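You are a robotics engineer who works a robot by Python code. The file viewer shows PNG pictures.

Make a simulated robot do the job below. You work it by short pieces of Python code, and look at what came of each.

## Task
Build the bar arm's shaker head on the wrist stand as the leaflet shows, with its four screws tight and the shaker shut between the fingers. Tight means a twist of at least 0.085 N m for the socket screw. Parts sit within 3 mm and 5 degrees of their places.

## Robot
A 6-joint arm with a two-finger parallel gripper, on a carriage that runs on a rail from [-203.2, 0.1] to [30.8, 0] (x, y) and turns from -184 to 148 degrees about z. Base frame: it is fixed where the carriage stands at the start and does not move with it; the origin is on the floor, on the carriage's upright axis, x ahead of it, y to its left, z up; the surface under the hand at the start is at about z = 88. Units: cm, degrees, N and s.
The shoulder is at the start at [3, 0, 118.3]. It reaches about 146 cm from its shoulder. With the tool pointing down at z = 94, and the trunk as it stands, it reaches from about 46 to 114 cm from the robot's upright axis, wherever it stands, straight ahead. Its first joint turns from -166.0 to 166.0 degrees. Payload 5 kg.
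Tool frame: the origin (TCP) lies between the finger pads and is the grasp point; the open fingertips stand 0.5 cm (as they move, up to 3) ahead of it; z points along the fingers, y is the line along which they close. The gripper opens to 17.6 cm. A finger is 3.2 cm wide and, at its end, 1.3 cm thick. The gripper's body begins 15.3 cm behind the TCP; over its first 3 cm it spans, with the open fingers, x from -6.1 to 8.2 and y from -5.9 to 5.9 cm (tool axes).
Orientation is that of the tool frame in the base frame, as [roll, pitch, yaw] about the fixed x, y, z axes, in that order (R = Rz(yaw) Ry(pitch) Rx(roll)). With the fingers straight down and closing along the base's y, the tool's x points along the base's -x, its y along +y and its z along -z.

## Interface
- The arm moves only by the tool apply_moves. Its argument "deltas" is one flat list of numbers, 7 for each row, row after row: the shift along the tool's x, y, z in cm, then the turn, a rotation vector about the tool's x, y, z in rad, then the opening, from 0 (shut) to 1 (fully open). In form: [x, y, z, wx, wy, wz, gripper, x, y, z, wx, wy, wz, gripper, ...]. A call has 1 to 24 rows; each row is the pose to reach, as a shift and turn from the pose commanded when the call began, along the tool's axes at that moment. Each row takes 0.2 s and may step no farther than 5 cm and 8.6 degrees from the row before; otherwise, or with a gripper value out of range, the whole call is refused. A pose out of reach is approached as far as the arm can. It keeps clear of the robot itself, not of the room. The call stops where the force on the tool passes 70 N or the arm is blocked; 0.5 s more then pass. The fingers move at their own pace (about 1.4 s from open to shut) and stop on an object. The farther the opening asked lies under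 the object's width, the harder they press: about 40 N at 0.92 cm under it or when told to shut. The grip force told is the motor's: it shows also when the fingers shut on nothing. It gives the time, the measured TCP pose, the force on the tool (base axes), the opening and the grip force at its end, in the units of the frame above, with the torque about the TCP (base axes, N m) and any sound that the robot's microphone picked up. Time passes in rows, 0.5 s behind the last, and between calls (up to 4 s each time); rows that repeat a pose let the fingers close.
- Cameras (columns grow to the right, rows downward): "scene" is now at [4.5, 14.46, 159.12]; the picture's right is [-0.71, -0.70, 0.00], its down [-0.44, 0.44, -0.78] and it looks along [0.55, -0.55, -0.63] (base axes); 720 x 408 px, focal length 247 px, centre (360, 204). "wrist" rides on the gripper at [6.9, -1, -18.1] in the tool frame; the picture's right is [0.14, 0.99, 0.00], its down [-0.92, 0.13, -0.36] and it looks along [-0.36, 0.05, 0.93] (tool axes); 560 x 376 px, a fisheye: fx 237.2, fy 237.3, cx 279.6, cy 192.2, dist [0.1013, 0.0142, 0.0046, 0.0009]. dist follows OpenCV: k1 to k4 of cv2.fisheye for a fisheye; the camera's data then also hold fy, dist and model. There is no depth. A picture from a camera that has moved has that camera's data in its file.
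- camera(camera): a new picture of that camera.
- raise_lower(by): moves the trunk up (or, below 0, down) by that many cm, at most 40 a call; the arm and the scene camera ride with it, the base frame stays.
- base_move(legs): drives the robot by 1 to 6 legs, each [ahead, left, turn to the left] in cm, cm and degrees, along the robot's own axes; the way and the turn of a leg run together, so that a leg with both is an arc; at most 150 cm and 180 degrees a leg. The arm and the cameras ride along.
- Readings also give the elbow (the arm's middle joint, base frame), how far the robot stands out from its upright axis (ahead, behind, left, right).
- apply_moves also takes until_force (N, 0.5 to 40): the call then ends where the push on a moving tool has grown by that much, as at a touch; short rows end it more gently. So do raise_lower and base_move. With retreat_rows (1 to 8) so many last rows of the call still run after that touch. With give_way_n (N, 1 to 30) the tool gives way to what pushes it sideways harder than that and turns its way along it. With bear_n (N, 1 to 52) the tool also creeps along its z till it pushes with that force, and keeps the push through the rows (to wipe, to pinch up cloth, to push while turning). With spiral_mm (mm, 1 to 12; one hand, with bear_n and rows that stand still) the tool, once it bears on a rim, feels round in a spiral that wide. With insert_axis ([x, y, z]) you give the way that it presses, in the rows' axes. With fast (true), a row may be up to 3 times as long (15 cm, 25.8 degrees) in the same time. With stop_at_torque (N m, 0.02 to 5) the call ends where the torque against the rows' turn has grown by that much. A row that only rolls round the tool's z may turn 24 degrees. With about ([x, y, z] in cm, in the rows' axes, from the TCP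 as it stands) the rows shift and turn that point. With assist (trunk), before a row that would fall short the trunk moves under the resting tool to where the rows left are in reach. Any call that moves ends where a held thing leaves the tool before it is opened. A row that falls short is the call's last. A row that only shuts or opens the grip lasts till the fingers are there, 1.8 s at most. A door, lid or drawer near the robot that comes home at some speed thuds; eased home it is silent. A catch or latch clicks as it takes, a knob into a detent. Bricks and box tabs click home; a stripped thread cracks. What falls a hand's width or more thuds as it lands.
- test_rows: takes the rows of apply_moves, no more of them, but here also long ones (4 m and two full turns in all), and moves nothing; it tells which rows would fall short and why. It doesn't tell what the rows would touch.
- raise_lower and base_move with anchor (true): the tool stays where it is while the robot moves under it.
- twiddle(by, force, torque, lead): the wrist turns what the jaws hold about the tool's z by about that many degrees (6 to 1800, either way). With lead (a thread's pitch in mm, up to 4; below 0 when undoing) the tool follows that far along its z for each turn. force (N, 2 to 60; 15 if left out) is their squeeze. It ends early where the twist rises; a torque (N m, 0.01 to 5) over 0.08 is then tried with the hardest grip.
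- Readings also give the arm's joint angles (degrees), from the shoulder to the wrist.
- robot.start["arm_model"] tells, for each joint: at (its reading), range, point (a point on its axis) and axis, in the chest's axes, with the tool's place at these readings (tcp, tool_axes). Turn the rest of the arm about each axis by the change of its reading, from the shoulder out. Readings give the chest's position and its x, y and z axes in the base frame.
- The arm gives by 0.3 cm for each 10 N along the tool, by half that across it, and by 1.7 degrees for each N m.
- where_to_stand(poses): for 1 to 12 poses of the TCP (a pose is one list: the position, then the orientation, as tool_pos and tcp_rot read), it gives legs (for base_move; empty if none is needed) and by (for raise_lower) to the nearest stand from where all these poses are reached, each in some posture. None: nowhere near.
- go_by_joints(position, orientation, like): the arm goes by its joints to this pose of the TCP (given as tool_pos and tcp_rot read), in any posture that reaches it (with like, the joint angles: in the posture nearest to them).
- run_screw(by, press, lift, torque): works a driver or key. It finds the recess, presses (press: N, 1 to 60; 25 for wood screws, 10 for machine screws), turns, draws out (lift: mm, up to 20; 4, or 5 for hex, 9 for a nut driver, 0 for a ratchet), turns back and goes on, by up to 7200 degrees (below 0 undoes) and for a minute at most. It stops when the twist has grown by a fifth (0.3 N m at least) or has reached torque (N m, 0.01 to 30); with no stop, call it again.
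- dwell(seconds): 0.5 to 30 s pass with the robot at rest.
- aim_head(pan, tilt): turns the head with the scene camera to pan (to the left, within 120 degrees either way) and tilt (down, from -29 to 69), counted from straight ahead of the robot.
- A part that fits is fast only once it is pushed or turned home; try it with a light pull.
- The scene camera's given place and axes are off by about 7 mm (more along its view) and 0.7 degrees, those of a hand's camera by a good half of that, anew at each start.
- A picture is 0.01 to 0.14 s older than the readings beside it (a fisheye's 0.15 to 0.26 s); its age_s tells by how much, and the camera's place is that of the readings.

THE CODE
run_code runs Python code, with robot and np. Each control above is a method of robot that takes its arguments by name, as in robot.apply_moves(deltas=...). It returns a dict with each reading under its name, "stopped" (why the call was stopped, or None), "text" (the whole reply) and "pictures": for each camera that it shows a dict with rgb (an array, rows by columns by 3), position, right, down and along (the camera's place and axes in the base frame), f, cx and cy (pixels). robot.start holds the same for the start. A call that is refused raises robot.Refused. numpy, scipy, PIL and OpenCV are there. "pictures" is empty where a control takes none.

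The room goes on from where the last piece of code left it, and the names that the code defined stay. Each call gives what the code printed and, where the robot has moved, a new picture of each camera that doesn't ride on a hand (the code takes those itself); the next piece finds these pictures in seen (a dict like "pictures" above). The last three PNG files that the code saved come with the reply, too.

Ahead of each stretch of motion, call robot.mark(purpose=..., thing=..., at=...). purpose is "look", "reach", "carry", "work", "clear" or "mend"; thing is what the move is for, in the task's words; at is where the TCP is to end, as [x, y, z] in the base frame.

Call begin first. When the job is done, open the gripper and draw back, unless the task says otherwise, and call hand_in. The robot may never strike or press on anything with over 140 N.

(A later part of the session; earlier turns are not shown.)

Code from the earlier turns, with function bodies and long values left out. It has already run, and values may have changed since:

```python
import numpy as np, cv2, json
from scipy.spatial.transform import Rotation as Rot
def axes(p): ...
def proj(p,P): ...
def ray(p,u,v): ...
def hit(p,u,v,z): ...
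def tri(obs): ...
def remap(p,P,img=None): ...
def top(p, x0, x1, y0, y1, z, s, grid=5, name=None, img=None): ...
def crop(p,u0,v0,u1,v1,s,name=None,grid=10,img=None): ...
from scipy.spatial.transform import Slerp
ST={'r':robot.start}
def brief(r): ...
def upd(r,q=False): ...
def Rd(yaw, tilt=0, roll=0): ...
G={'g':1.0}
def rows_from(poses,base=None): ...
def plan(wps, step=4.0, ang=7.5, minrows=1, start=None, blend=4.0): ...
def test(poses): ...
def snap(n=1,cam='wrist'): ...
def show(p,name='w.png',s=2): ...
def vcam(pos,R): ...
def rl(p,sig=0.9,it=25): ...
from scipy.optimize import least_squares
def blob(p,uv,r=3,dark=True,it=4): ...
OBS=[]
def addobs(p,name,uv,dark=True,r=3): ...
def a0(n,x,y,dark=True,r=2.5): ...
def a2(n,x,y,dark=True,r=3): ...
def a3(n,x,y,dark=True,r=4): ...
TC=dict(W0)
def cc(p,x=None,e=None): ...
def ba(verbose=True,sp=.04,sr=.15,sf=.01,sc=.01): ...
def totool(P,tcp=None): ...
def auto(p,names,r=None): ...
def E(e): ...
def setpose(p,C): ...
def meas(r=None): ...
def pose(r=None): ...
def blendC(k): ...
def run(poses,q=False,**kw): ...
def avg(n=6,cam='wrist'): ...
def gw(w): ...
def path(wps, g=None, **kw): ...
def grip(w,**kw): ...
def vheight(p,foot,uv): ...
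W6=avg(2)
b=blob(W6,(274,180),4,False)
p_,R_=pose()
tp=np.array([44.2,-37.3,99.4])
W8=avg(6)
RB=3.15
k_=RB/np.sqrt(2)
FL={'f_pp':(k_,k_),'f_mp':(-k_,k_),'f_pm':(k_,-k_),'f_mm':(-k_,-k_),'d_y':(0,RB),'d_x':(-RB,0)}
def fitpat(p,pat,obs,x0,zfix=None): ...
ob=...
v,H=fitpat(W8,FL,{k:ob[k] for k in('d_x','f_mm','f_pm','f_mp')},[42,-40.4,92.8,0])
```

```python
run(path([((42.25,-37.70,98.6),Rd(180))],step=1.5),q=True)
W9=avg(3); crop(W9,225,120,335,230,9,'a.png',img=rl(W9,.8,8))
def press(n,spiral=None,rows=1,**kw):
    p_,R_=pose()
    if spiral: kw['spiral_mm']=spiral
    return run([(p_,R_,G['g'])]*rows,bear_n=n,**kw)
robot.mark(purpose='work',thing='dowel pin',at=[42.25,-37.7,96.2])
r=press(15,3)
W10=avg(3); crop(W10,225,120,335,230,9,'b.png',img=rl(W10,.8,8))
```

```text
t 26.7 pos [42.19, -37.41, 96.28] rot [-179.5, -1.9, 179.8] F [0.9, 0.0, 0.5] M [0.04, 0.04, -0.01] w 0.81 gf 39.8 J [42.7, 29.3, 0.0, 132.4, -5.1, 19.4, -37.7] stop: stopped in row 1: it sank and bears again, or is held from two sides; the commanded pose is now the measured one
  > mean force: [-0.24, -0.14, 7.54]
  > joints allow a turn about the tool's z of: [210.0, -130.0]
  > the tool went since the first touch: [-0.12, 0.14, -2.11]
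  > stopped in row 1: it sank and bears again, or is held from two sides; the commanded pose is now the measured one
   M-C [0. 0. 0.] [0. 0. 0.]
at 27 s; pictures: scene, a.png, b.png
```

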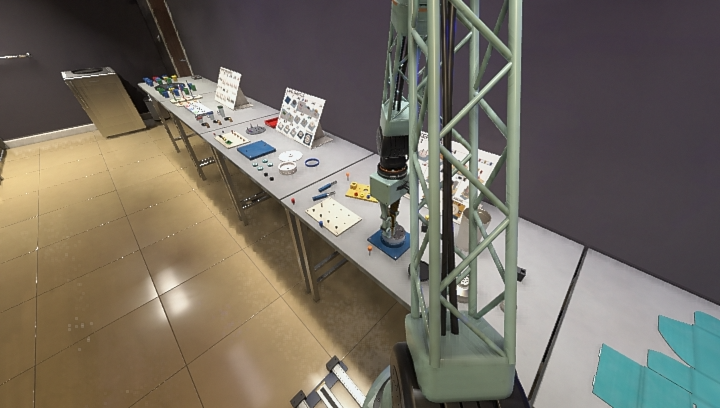

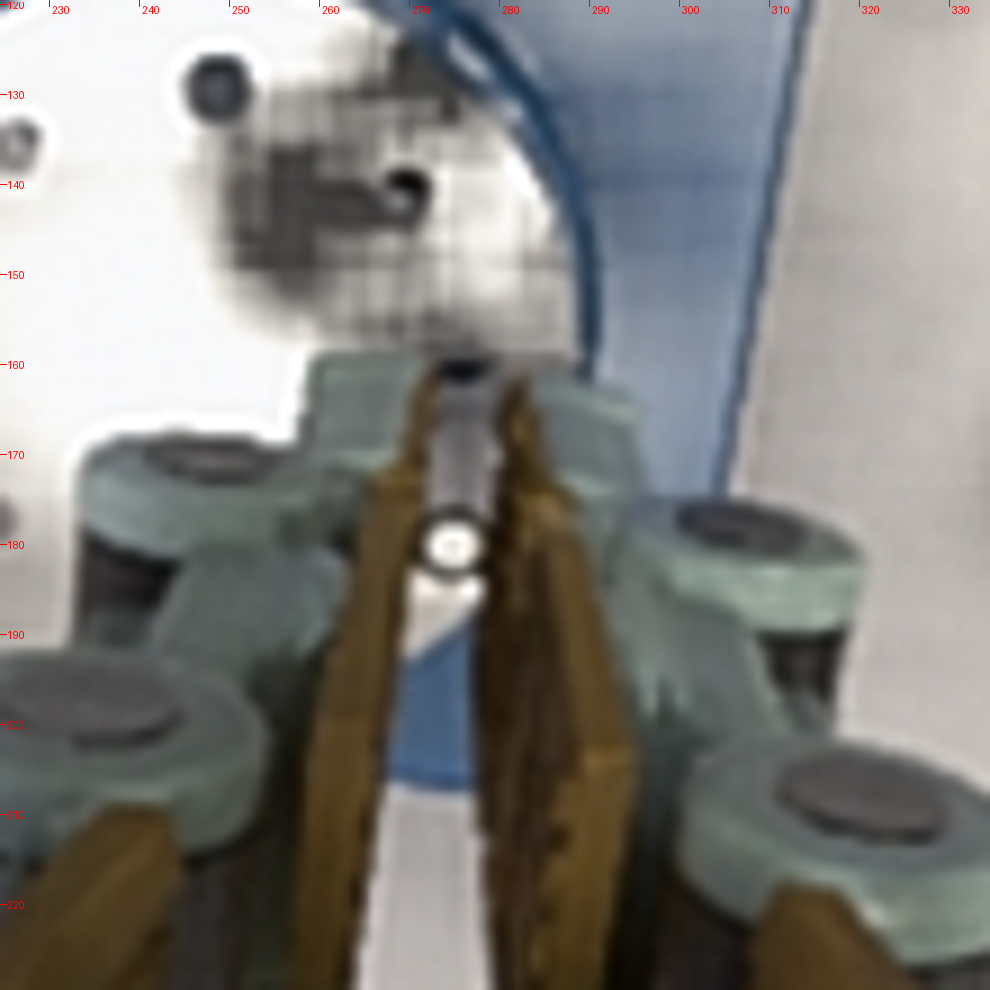

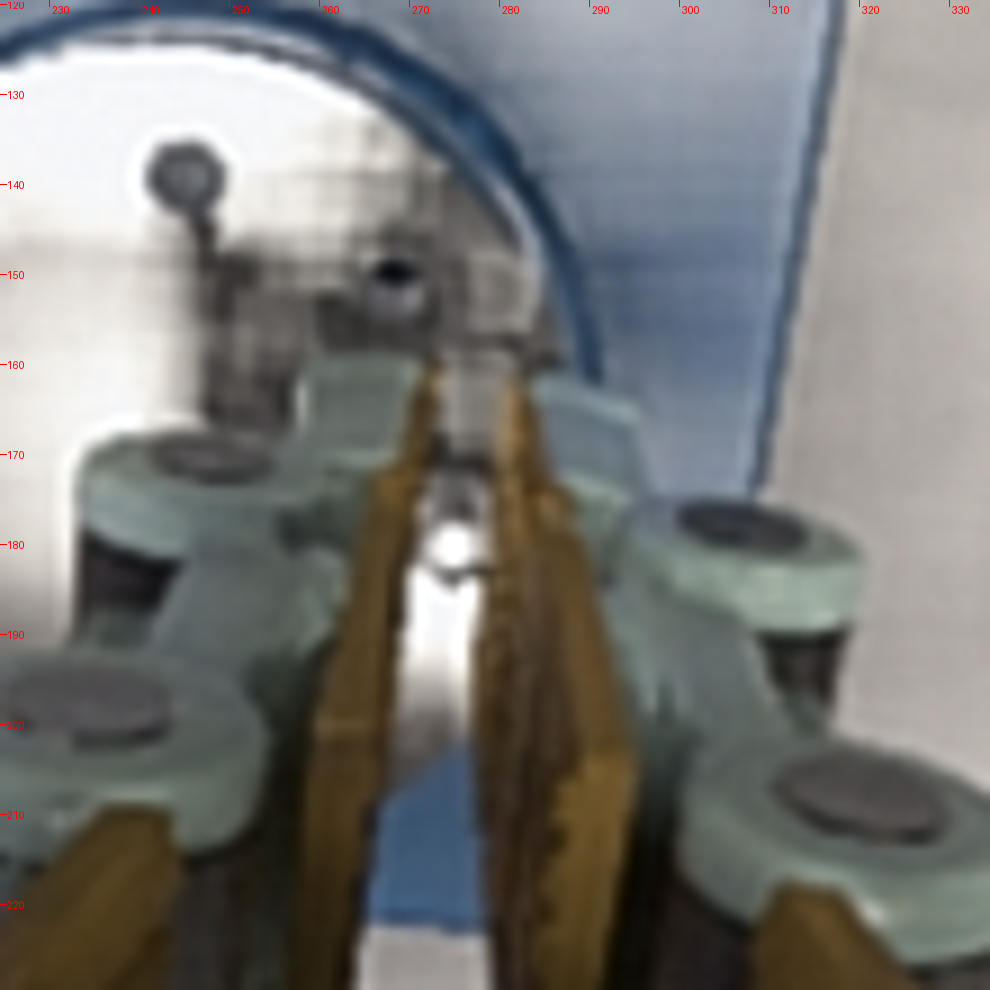

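```python
p_,R_=pose()
robot.mark(purpose='clear',thing='dowel pin',at=list(p_+[0,0,4]))
grip(2.2,q=True)
robot.mark(purpose='reach',thing='second dowel pin',at=[76.65,-33.5,93.5])
run(path([(p_+[0,0,5],Rd(180)),((68,-35.2,100.5),Rd(100)),((76.5,-34.2,96.5),Rd(90))]))
W11=avg(6); show(W11); crop(W11,225,120,335,230,9,'a.png',img=rl(W11,.8,8))
auto(W11,['h1','h2','h3','h4'])
```

```text
t 30.9 pos [76.5, -34.29, 96.43] rot [-179.6, 0.1, 89.9] F [-0.3, 0.1, 0.4] M [-0.08, -0.04, 0.02] w 2.24 gf 0.0 J [24.8, 43.0, 0.0, 96.9, -0.5, 40.5, 65.7] stop: None
  > joints allow a turn about the tool's z of: [100.0, -230.0]
   M-C [ 0.   -0.09 -0.07] [-0.1  0.4 -0.1]
h1 [4.3 0.6]; h2 [3.8 0.4]; h3 [ 4.  -0.1]; miss h4;
at 31 s; pictures: scene, w.png, a.png
```

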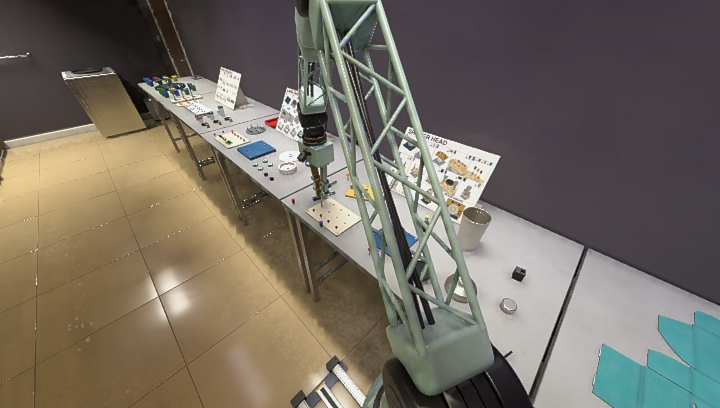

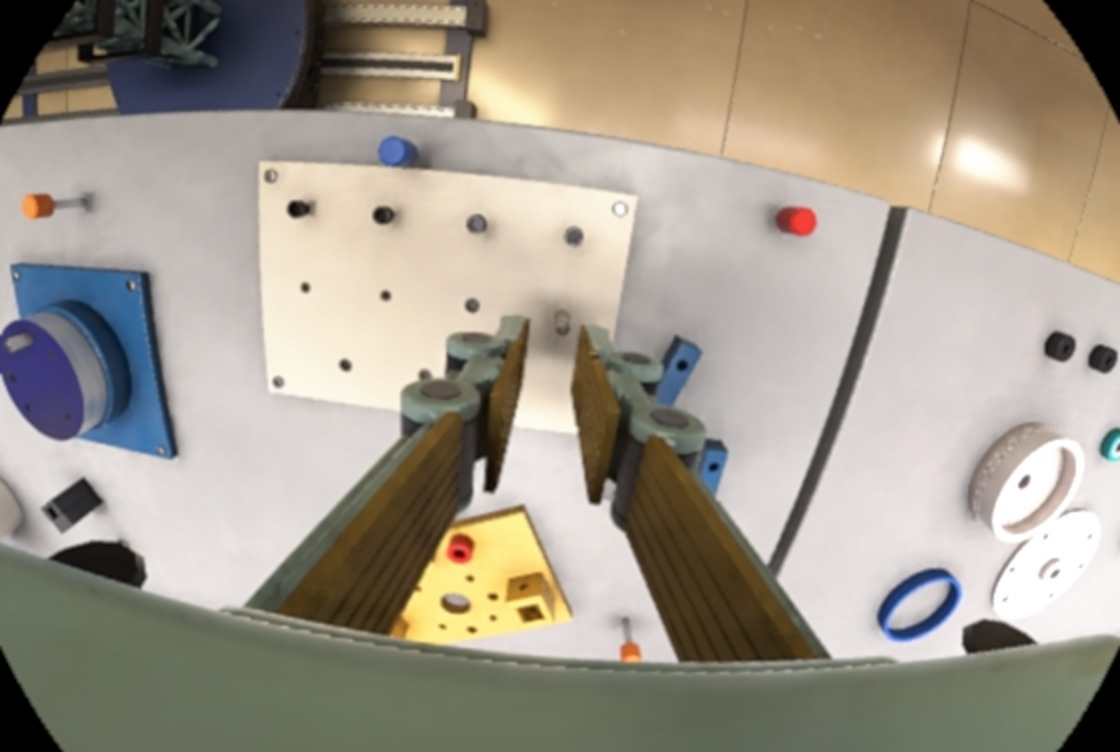

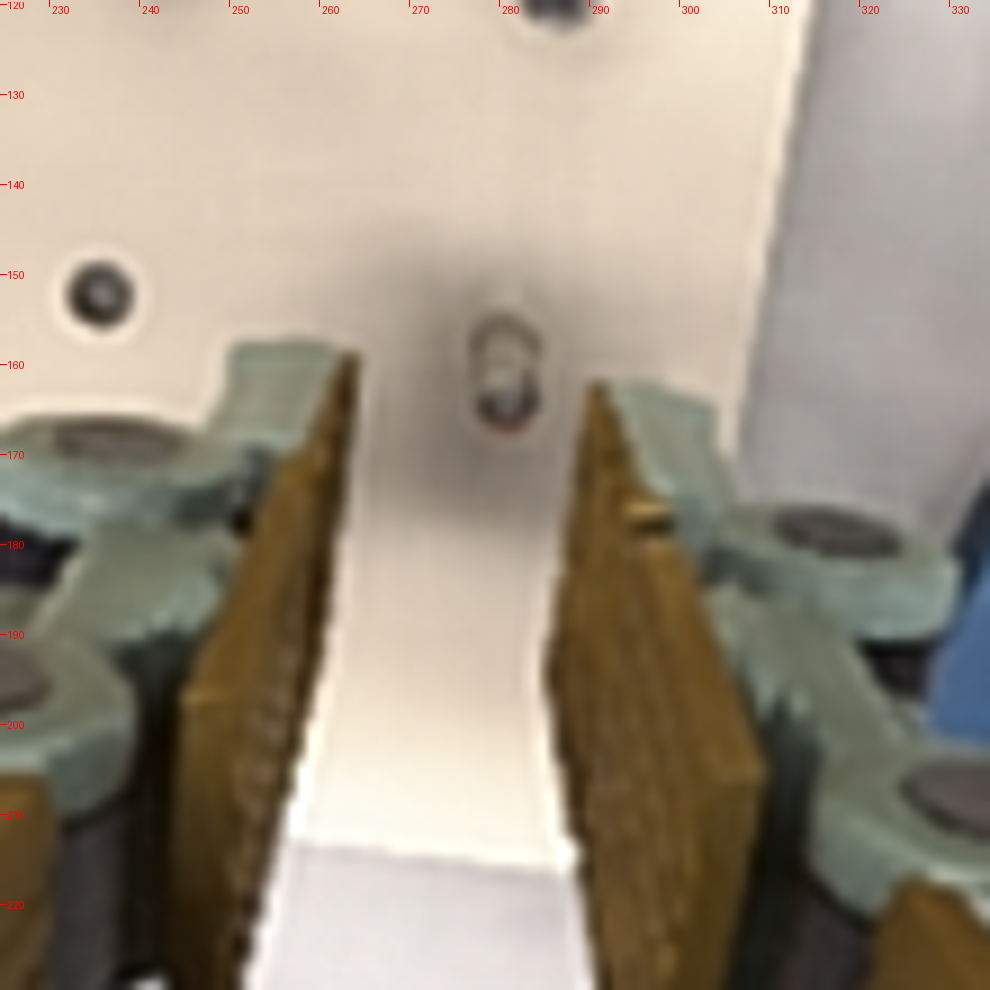

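```python
OBS[:]=[o for o in OBS if not(o[0] is W11 and o[1]=='h3')]
q=cc(W11); f=hit(q,280.6,158.2,88.65); t=hit(q,280.7,163.7,91.25); print(f,t,vheight(q,f,(280.7,163.7)))
tp=np.array([(f[0]+t[0])/2,(f[1]+t[1])/2,93.55])
run(path([(tp,Rd(90))],step=2),q=True)
W12=avg(4); crop(W12,225,120,335,230,9,'a.png',img=rl(W12,.8,8)); print(proj(cc(TC),[[0,0,2.3],[0,0,4.9]]))
```

```text
[ 77.01405458 -33.53610753  88.65      ] [ 76.96693643 -33.49766908  91.25      ] (np.float64(91.08), np.float64(0.3))
[[275.03389013 178.88006439]
 [275.09193488 170.73608978]]
at 32 s; pictures: scene, a.png
```

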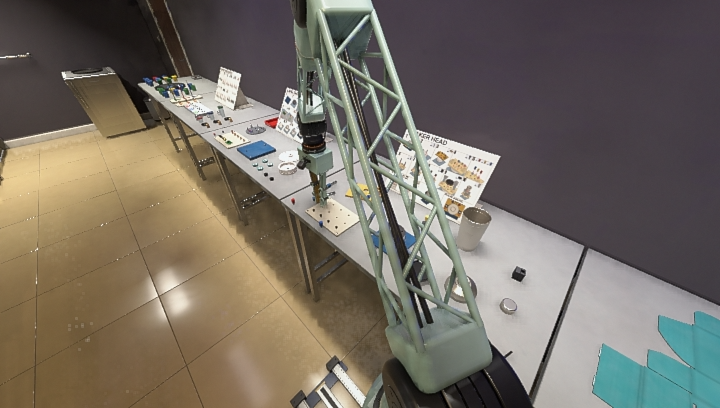

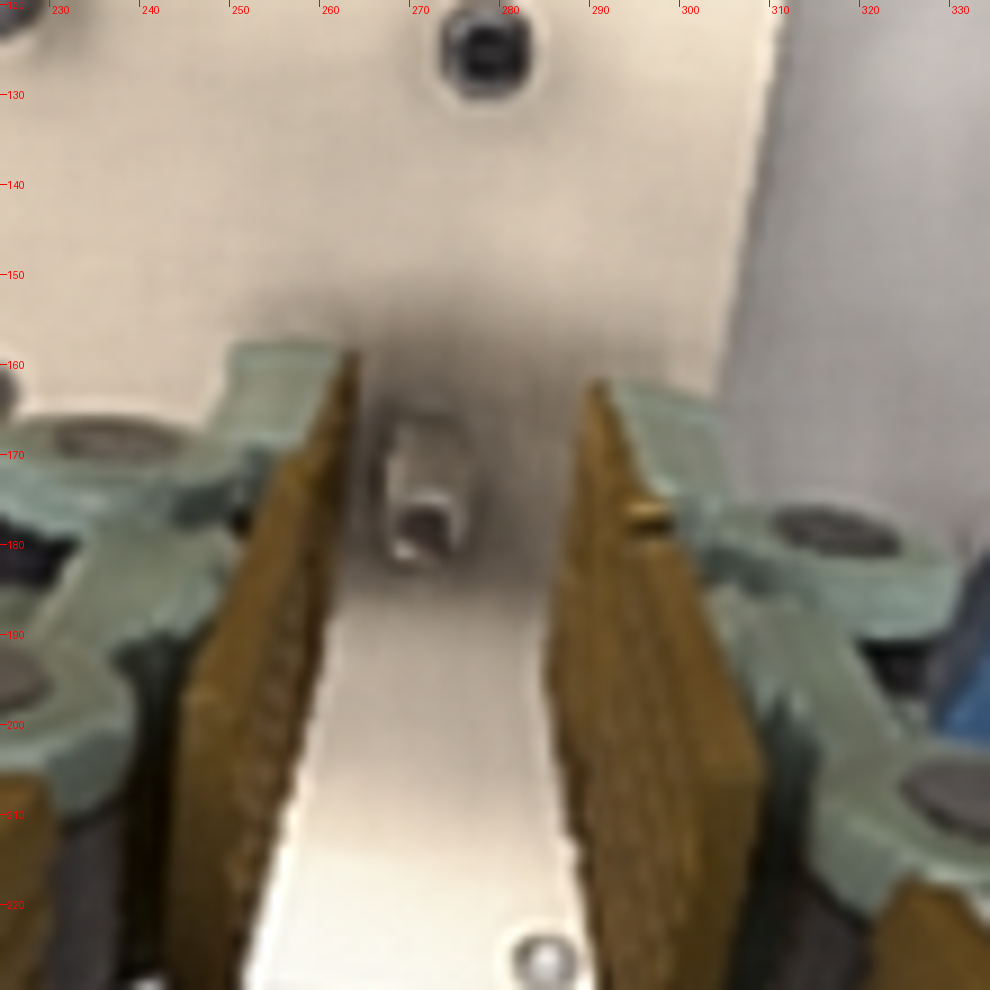

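```python
for i in range(3):
    r=robot.camera(camera='wrist'); p=r['pictures']['wrist']; print({k:v for k,v in r.items() if k not in('pictures',)},p['age_s'],p['position'],blob(p,(278.6,125.4),6))
print(blob(W12,(278.6,125.4),6)); brief(ST['r'])
```

```text
{'stopped': None, 'text': 'taken', 'taken': ''} 0.239 [ 75.9  -26.7  111.47] [278.82793444 125.54695636]
{'stopped': None, 'text': 'taken', 'taken': ''} 0.239 [ 75.9  -26.7  111.47] [278.82137916 125.5408669 ]
{'stopped': None, 'text': 'taken', 'taken': ''} 0.239 [ 75.9  -26.7  111.47] [278.82224406 125.55132049]
[278.82430167 125.53903252]
t 31.9 pos [76.95, -33.65, 93.39] rot [-180.0, 0.2, 90.0] F [-1.1, -0.5, 1.0] M [-0.02, 0.03, 0.03] w 2.24 gf 0.1 J [24.4, 44.8, 0.0, 97.6, -0.3, 37.6, 65.8] stop: None
  > joints allow a turn about the tool's z of: [100.0, -230.0]
at 32 s; pictures: none, as the robot has not moved
```

```python
upd(robot.dwell(seconds=.5))
W13=avg(4); print(blob(W13,(278.6,125.4),6)); crop(W13,225,120,335,230,9,'a.png',img=rl(W13,.8,8)); print(pose()[0])
```

```text
t 32.4 pos [76.94, -33.66, 93.41] rot [-180.0, 0.2, 90.0] F [0.1, 0.1, 0.8] M [-0.03, 0.02, 0.0] w 2.24 gf 0.0 J [24.4, 44.7, 0.0, 97.6, -0.3, 37.5, 65.7] stop: None
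  > mean force: [0.1, 0.0, 0.22]
[278.3476723 126.160604 ]
[ 76.99049551 -33.5168883   93.55      ]
at 32 s; pictures: scene, a.png
```

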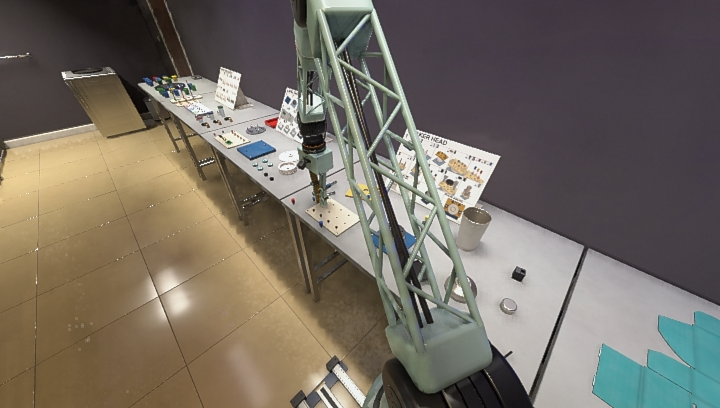

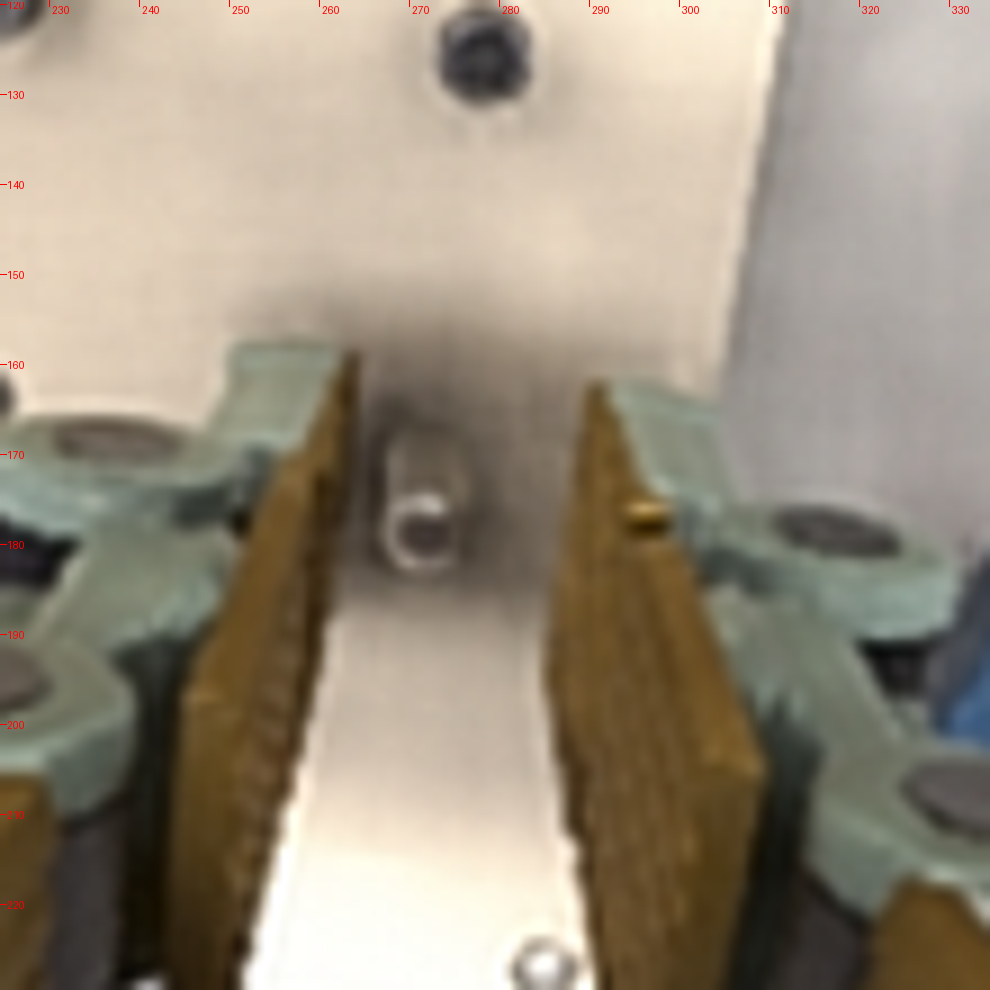

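```python
def plan(wps,step=4.0,ang=7.5,start=None,blend=4.0,ease=True):
    p0,R0=start or pose(); P=[p0]+[np.array(w[0],float) for w in wps]; Rs=[R0]+[w[1] for w in wps]; gs=[G['g']]+[w[2] for w in wps]
    L=[max(np.linalg.norm(P[i+1]-P[i])/step,np.degrees(Rot.from_matrix(Rs[i].T@Rs[i+1]).magnitude())/ang,1e-3) for i in range(len(wps))]
    T=np.concatenate([[0],np.cumsum(L)]); P=np.array(P); sl=Slerp(T,Rot.from_matrix(np.array(Rs)))
    def pos(t):
        q=np.array([np.interp(t,T,P[:,k]) for k in range(3)])
        for i in range(1,len(T)-1):
            h=min(blend/step,L[i-1]/2,L[i]/2)
            if abs(t-T[i])<h:
                a=P[i]+(P[i-1]-P[i])*h/L[i-1]; b=P[i]+(P[i+1]-P[i])*h/L[i]; u=(t-T[i]+h)/(2*h)
                q=(1-u)**2*a+2*u*(1-u)*P[i]+u*u*b
        return q
    tail=[.55,.16,.02] if ease else [.5]
    n=max(0,int(np.ceil(T[-1]-.5-sum(tail))))
    w=np.array([.5]+[1.]*n+tail)
    if T[-1]<.3: w=np.array([.9,.1]) if ease else np.array([1.])
    ts=np.minimum(np.cumsum(w)/w.sum()*T[-1],T[-1])
    return [(pos(t),sl(t).as_matrix(),np.interp(t,T,gs)) for t in ts]
p_,R_=pose(); tp=p_+[-.33,0,.07]
run(path([(tp,R_)]),q=True)
grip(0)
W14=avg(3); crop(W14,225,120,335,230,9,'a.png',img=rl(W14,.8,8))
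if ST['r']['width']>.4 and np.linalg.norm(ST['r']['ft_force'])<8:
    robot.mark(purpose='carry',thing='second dowel pin',at=[39,-40.8,96.3])
    run(path([(tp+[0,0,7.5],R_),((44,-41.7,101.3),R_),((39.0,-42.6,99.7),R_)]))
    blendC(.4)
    W15=avg(6); show(W15); crop(W15,225,100,365,230,8,'b.png',img=rl(W15,.8,8))
```

```text
t 33.7 pos [76.72, -33.63, 93.54] rot [179.9, 0.2, 90.0] F [-1.0, -0.1, -0.2] M [-0.02, -0.01, 0.02] w 0.8 gf 39.8 J [24.5, 44.4, 0.0, 98.1, -0.3, 37.3, 65.7] stop: None
  > mean force: [0.37, 0.03, -0.19]
  > joints allow a turn about the tool's z of: [100.0, -230.0]
   M-C [ 0.06 -0.11 -0.08] [-0.2 -0.1  0. ]
t 37.2 pos [38.9, -42.62, 99.48] rot [-180.0, 0.2, 90.1] F [-0.6, -0.7, -0.1] M [0.06, 0.03, 0.01] w 0.8 gf 39.4 J [49.8, 26.5, 0.0, 130.3, -0.2, 22.9, 40.4] stop: None
  > joints allow a turn about the tool's z of: [130.0, -210.0]
   M-C [-0.1  -0.02 -0.22] [-0.2 -0.   0.1]
at 37 s; pictures: scene, a.png, w.png, b.png
```

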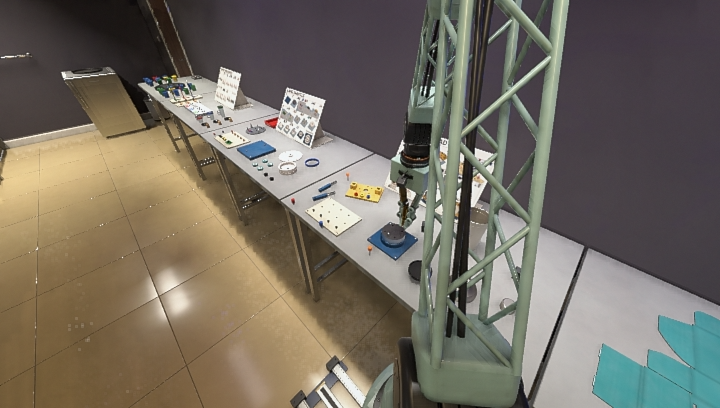

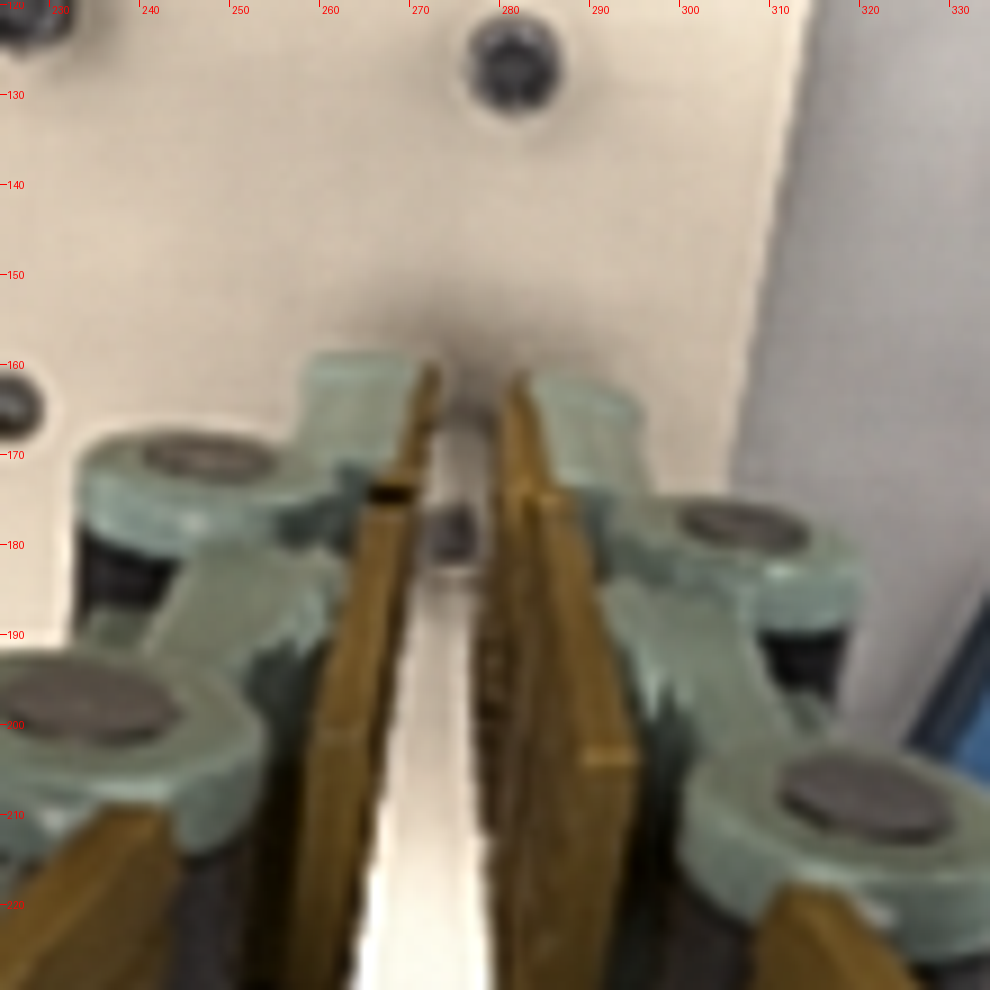

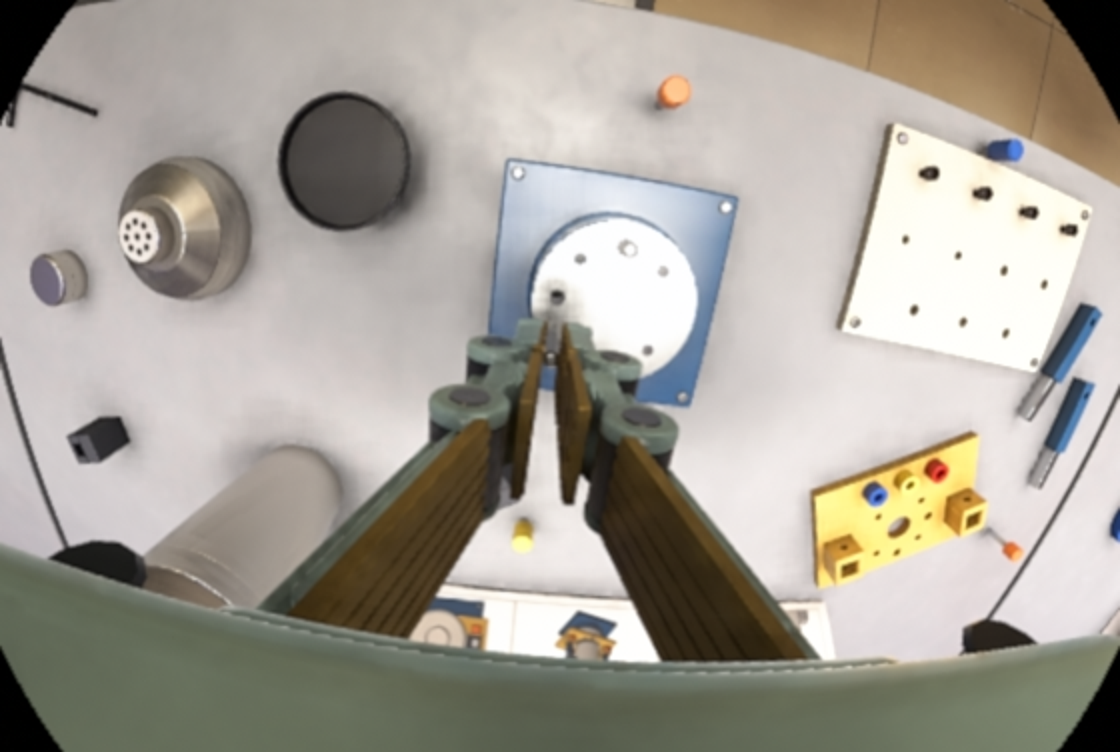

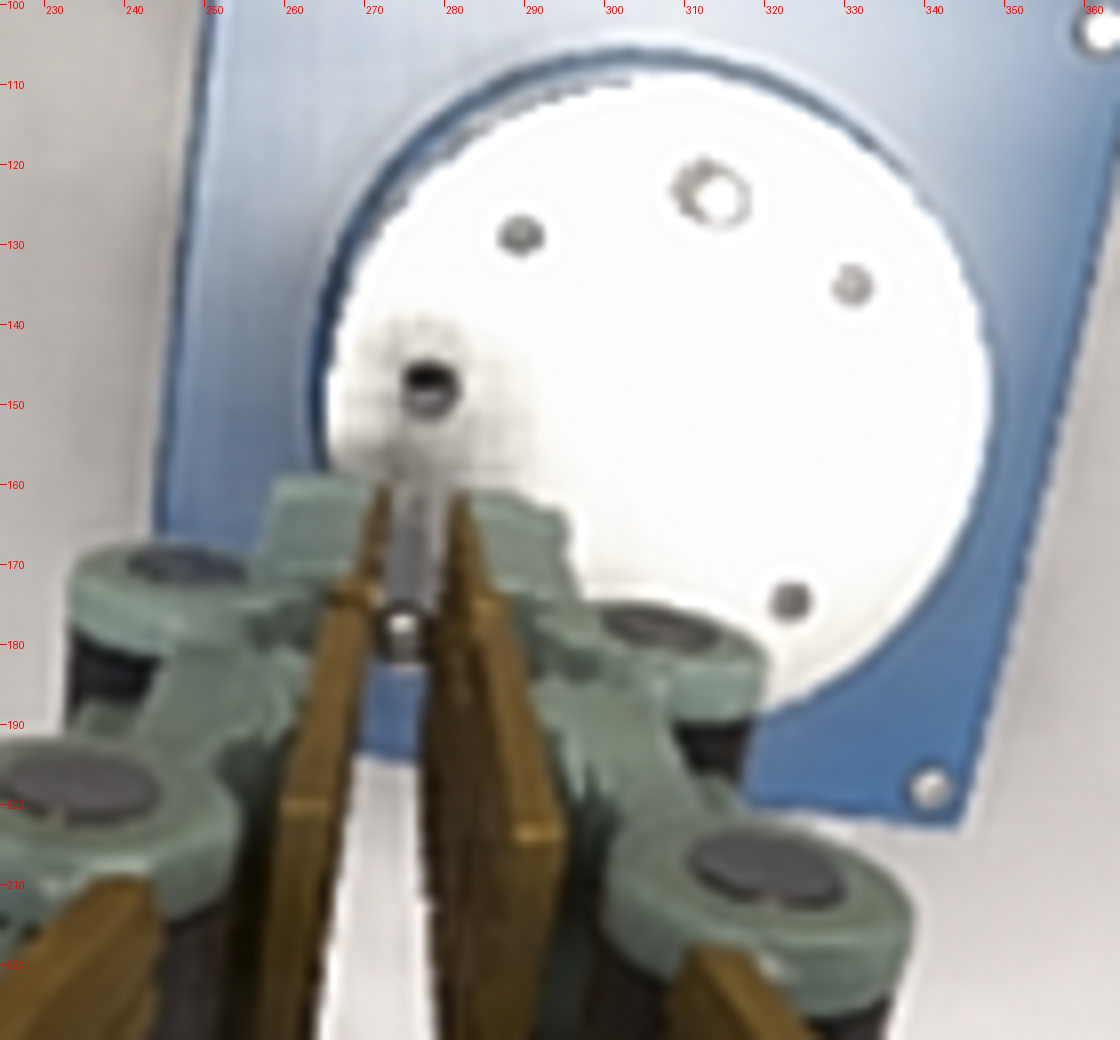

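```python
ob={'d_x':(278.2,148.1),'f_mp':blob(W15,(289.6,128.8),4),'f_pp':blob(W15,(331,135),4),'f_pm':blob(W15,(323.2,174.6),4)}
v,H=fitpat(W15,FL,ob,[42,-40.4,92.8,0]); print(H['d_x'],hit(cc(W15),278.2,148.1,92.9))
print('dowel1 top',vheight(cc(W15),H['d_y'],(314.4,124.2)))
h=(H['d_x']+hit(cc(W15),278.2,148.1,92.9))/2
run(path([((h[0]-.02,h[1]-.04,98.72),Rd(90))],step=1.5),q=True)
W16=avg(3); crop(W16,225,120,335,230,9,'a.png',img=rl(W16,.8,8))
robot.mark(purpose='work',thing='second dowel pin',at=[h[0],h[1],96.3])
r=press(15,3)
```

```text
fit [ 42.19 -40.78  92.44  -0.04] res [-0.   0.4  0.2 -0.2 -0.  -0.1 -0.2 -0. ]
[ 39.04002869 -40.77998399  92.44318887] [ 39.01542029 -40.65359957  92.9       ]
dowel1 top (np.float64(93.73), np.float64(0.3))
t 44.9 pos [38.97, -40.66, 96.54] rot [178.9, 0.3, 90.1] F [0.4, 0.8, 1.1] M [-0.04, 0.0, 0.02] w 0.8 gf 39.9 J [48.9, 28.5, 0.0, 133.5, 2.0, 17.2, 39.1] stop: stopped in row 1: it sank and bears again, or is held from two sides; the commanded pose is now the measured one
  > mean force: [0.58, 0.48, 6.91]
  > joints allow a turn about the tool's z of: [130.0, -210.0]
  > the tool went since the first touch: [-0.07, 0.13, -2.03]
  > stopped in row 1: it sank and bears again, or is held from two sides; the commanded pose is now the measured one
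   M-C [0. 0. 0.] [0. 0. 0.]
at 45 s; pictures: scene, a.png
```

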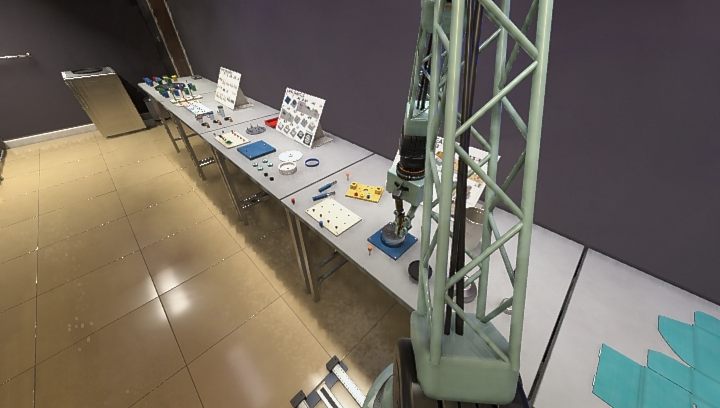

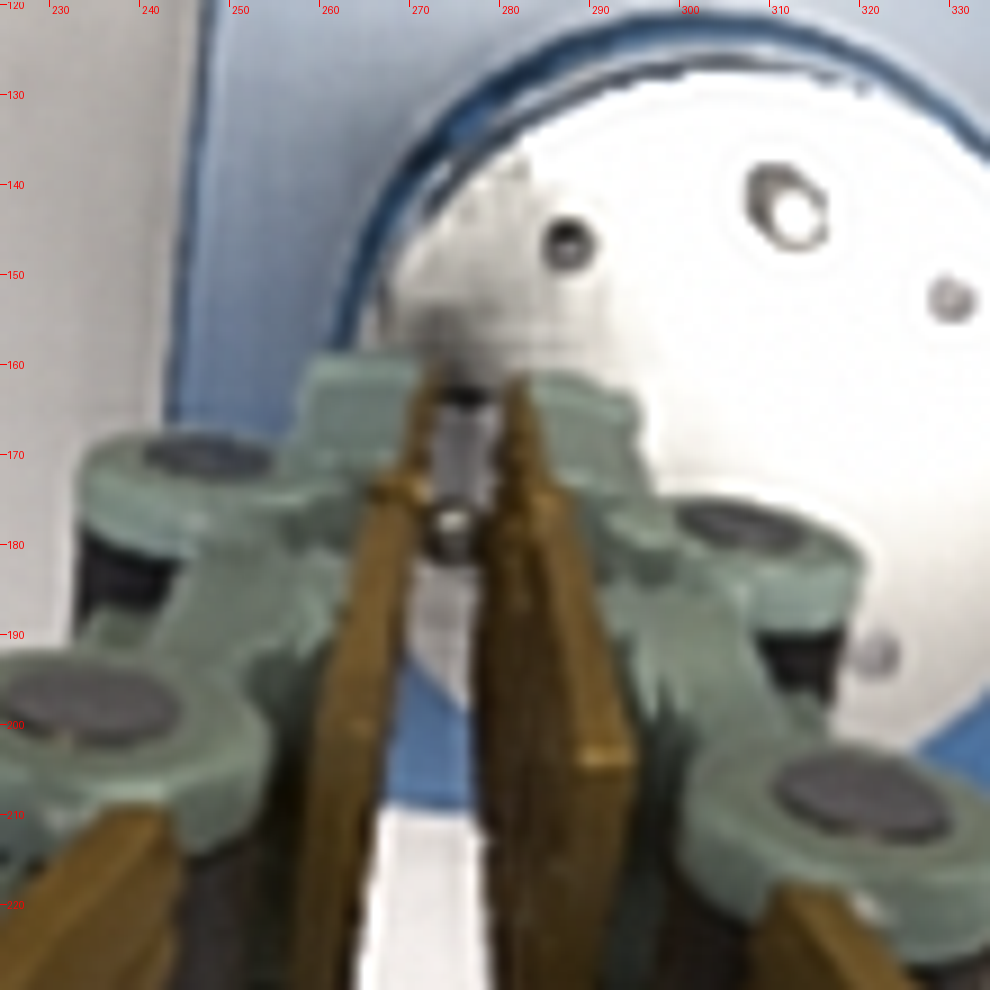

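```python
p_,R_=pose()
robot.mark(purpose='clear',thing='second dowel pin',at=list(p_+[0,0,4]))
grip(2.2,q=True)
robot.mark(purpose='reach',thing='yellow plate',at=[70.9,-55,90.6])
a=plan([(p_+[0,0,5.5],Rd(90),gw(2.2)),((64,-52.3,101),Rd(40),gw(13)),((70.9,-54.95,95.5),Rd(25.5),gw(13))])
a=[(x,R,gw(13) if i>=3 else gw(2.2)) for i,(x,R,g) in enumerate(a)]
run(a); blendC(.5)
W17=avg(6); show(W17); crop(W17,165,110,400,240,6,'a.png',img=rl(W17,.8,8))
top(cc(W17),58,92,-66,-44,88.65,40,grid=2,name='b.png')
```

```text
t 48.9 pos [70.9, -54.98, 95.31] rot [-179.9, 0.1, 25.4] F [0.1, 0.5, 0.4] M [-0.01, -0.02, 0.02] w 13.04 gf 0.1 J [39.0, 47.5, 0.0, 87.5, -0.2, 45.2, 115.8] stop: None
  > joints allow a turn about the tool's z of: [50.0, -280.0]
   M-C [ 0.   -0.03 -0.19] [ 0.05  0.13 -0.1 ]
at 49 s; pictures: scene, w.png, a.png, b.png
```

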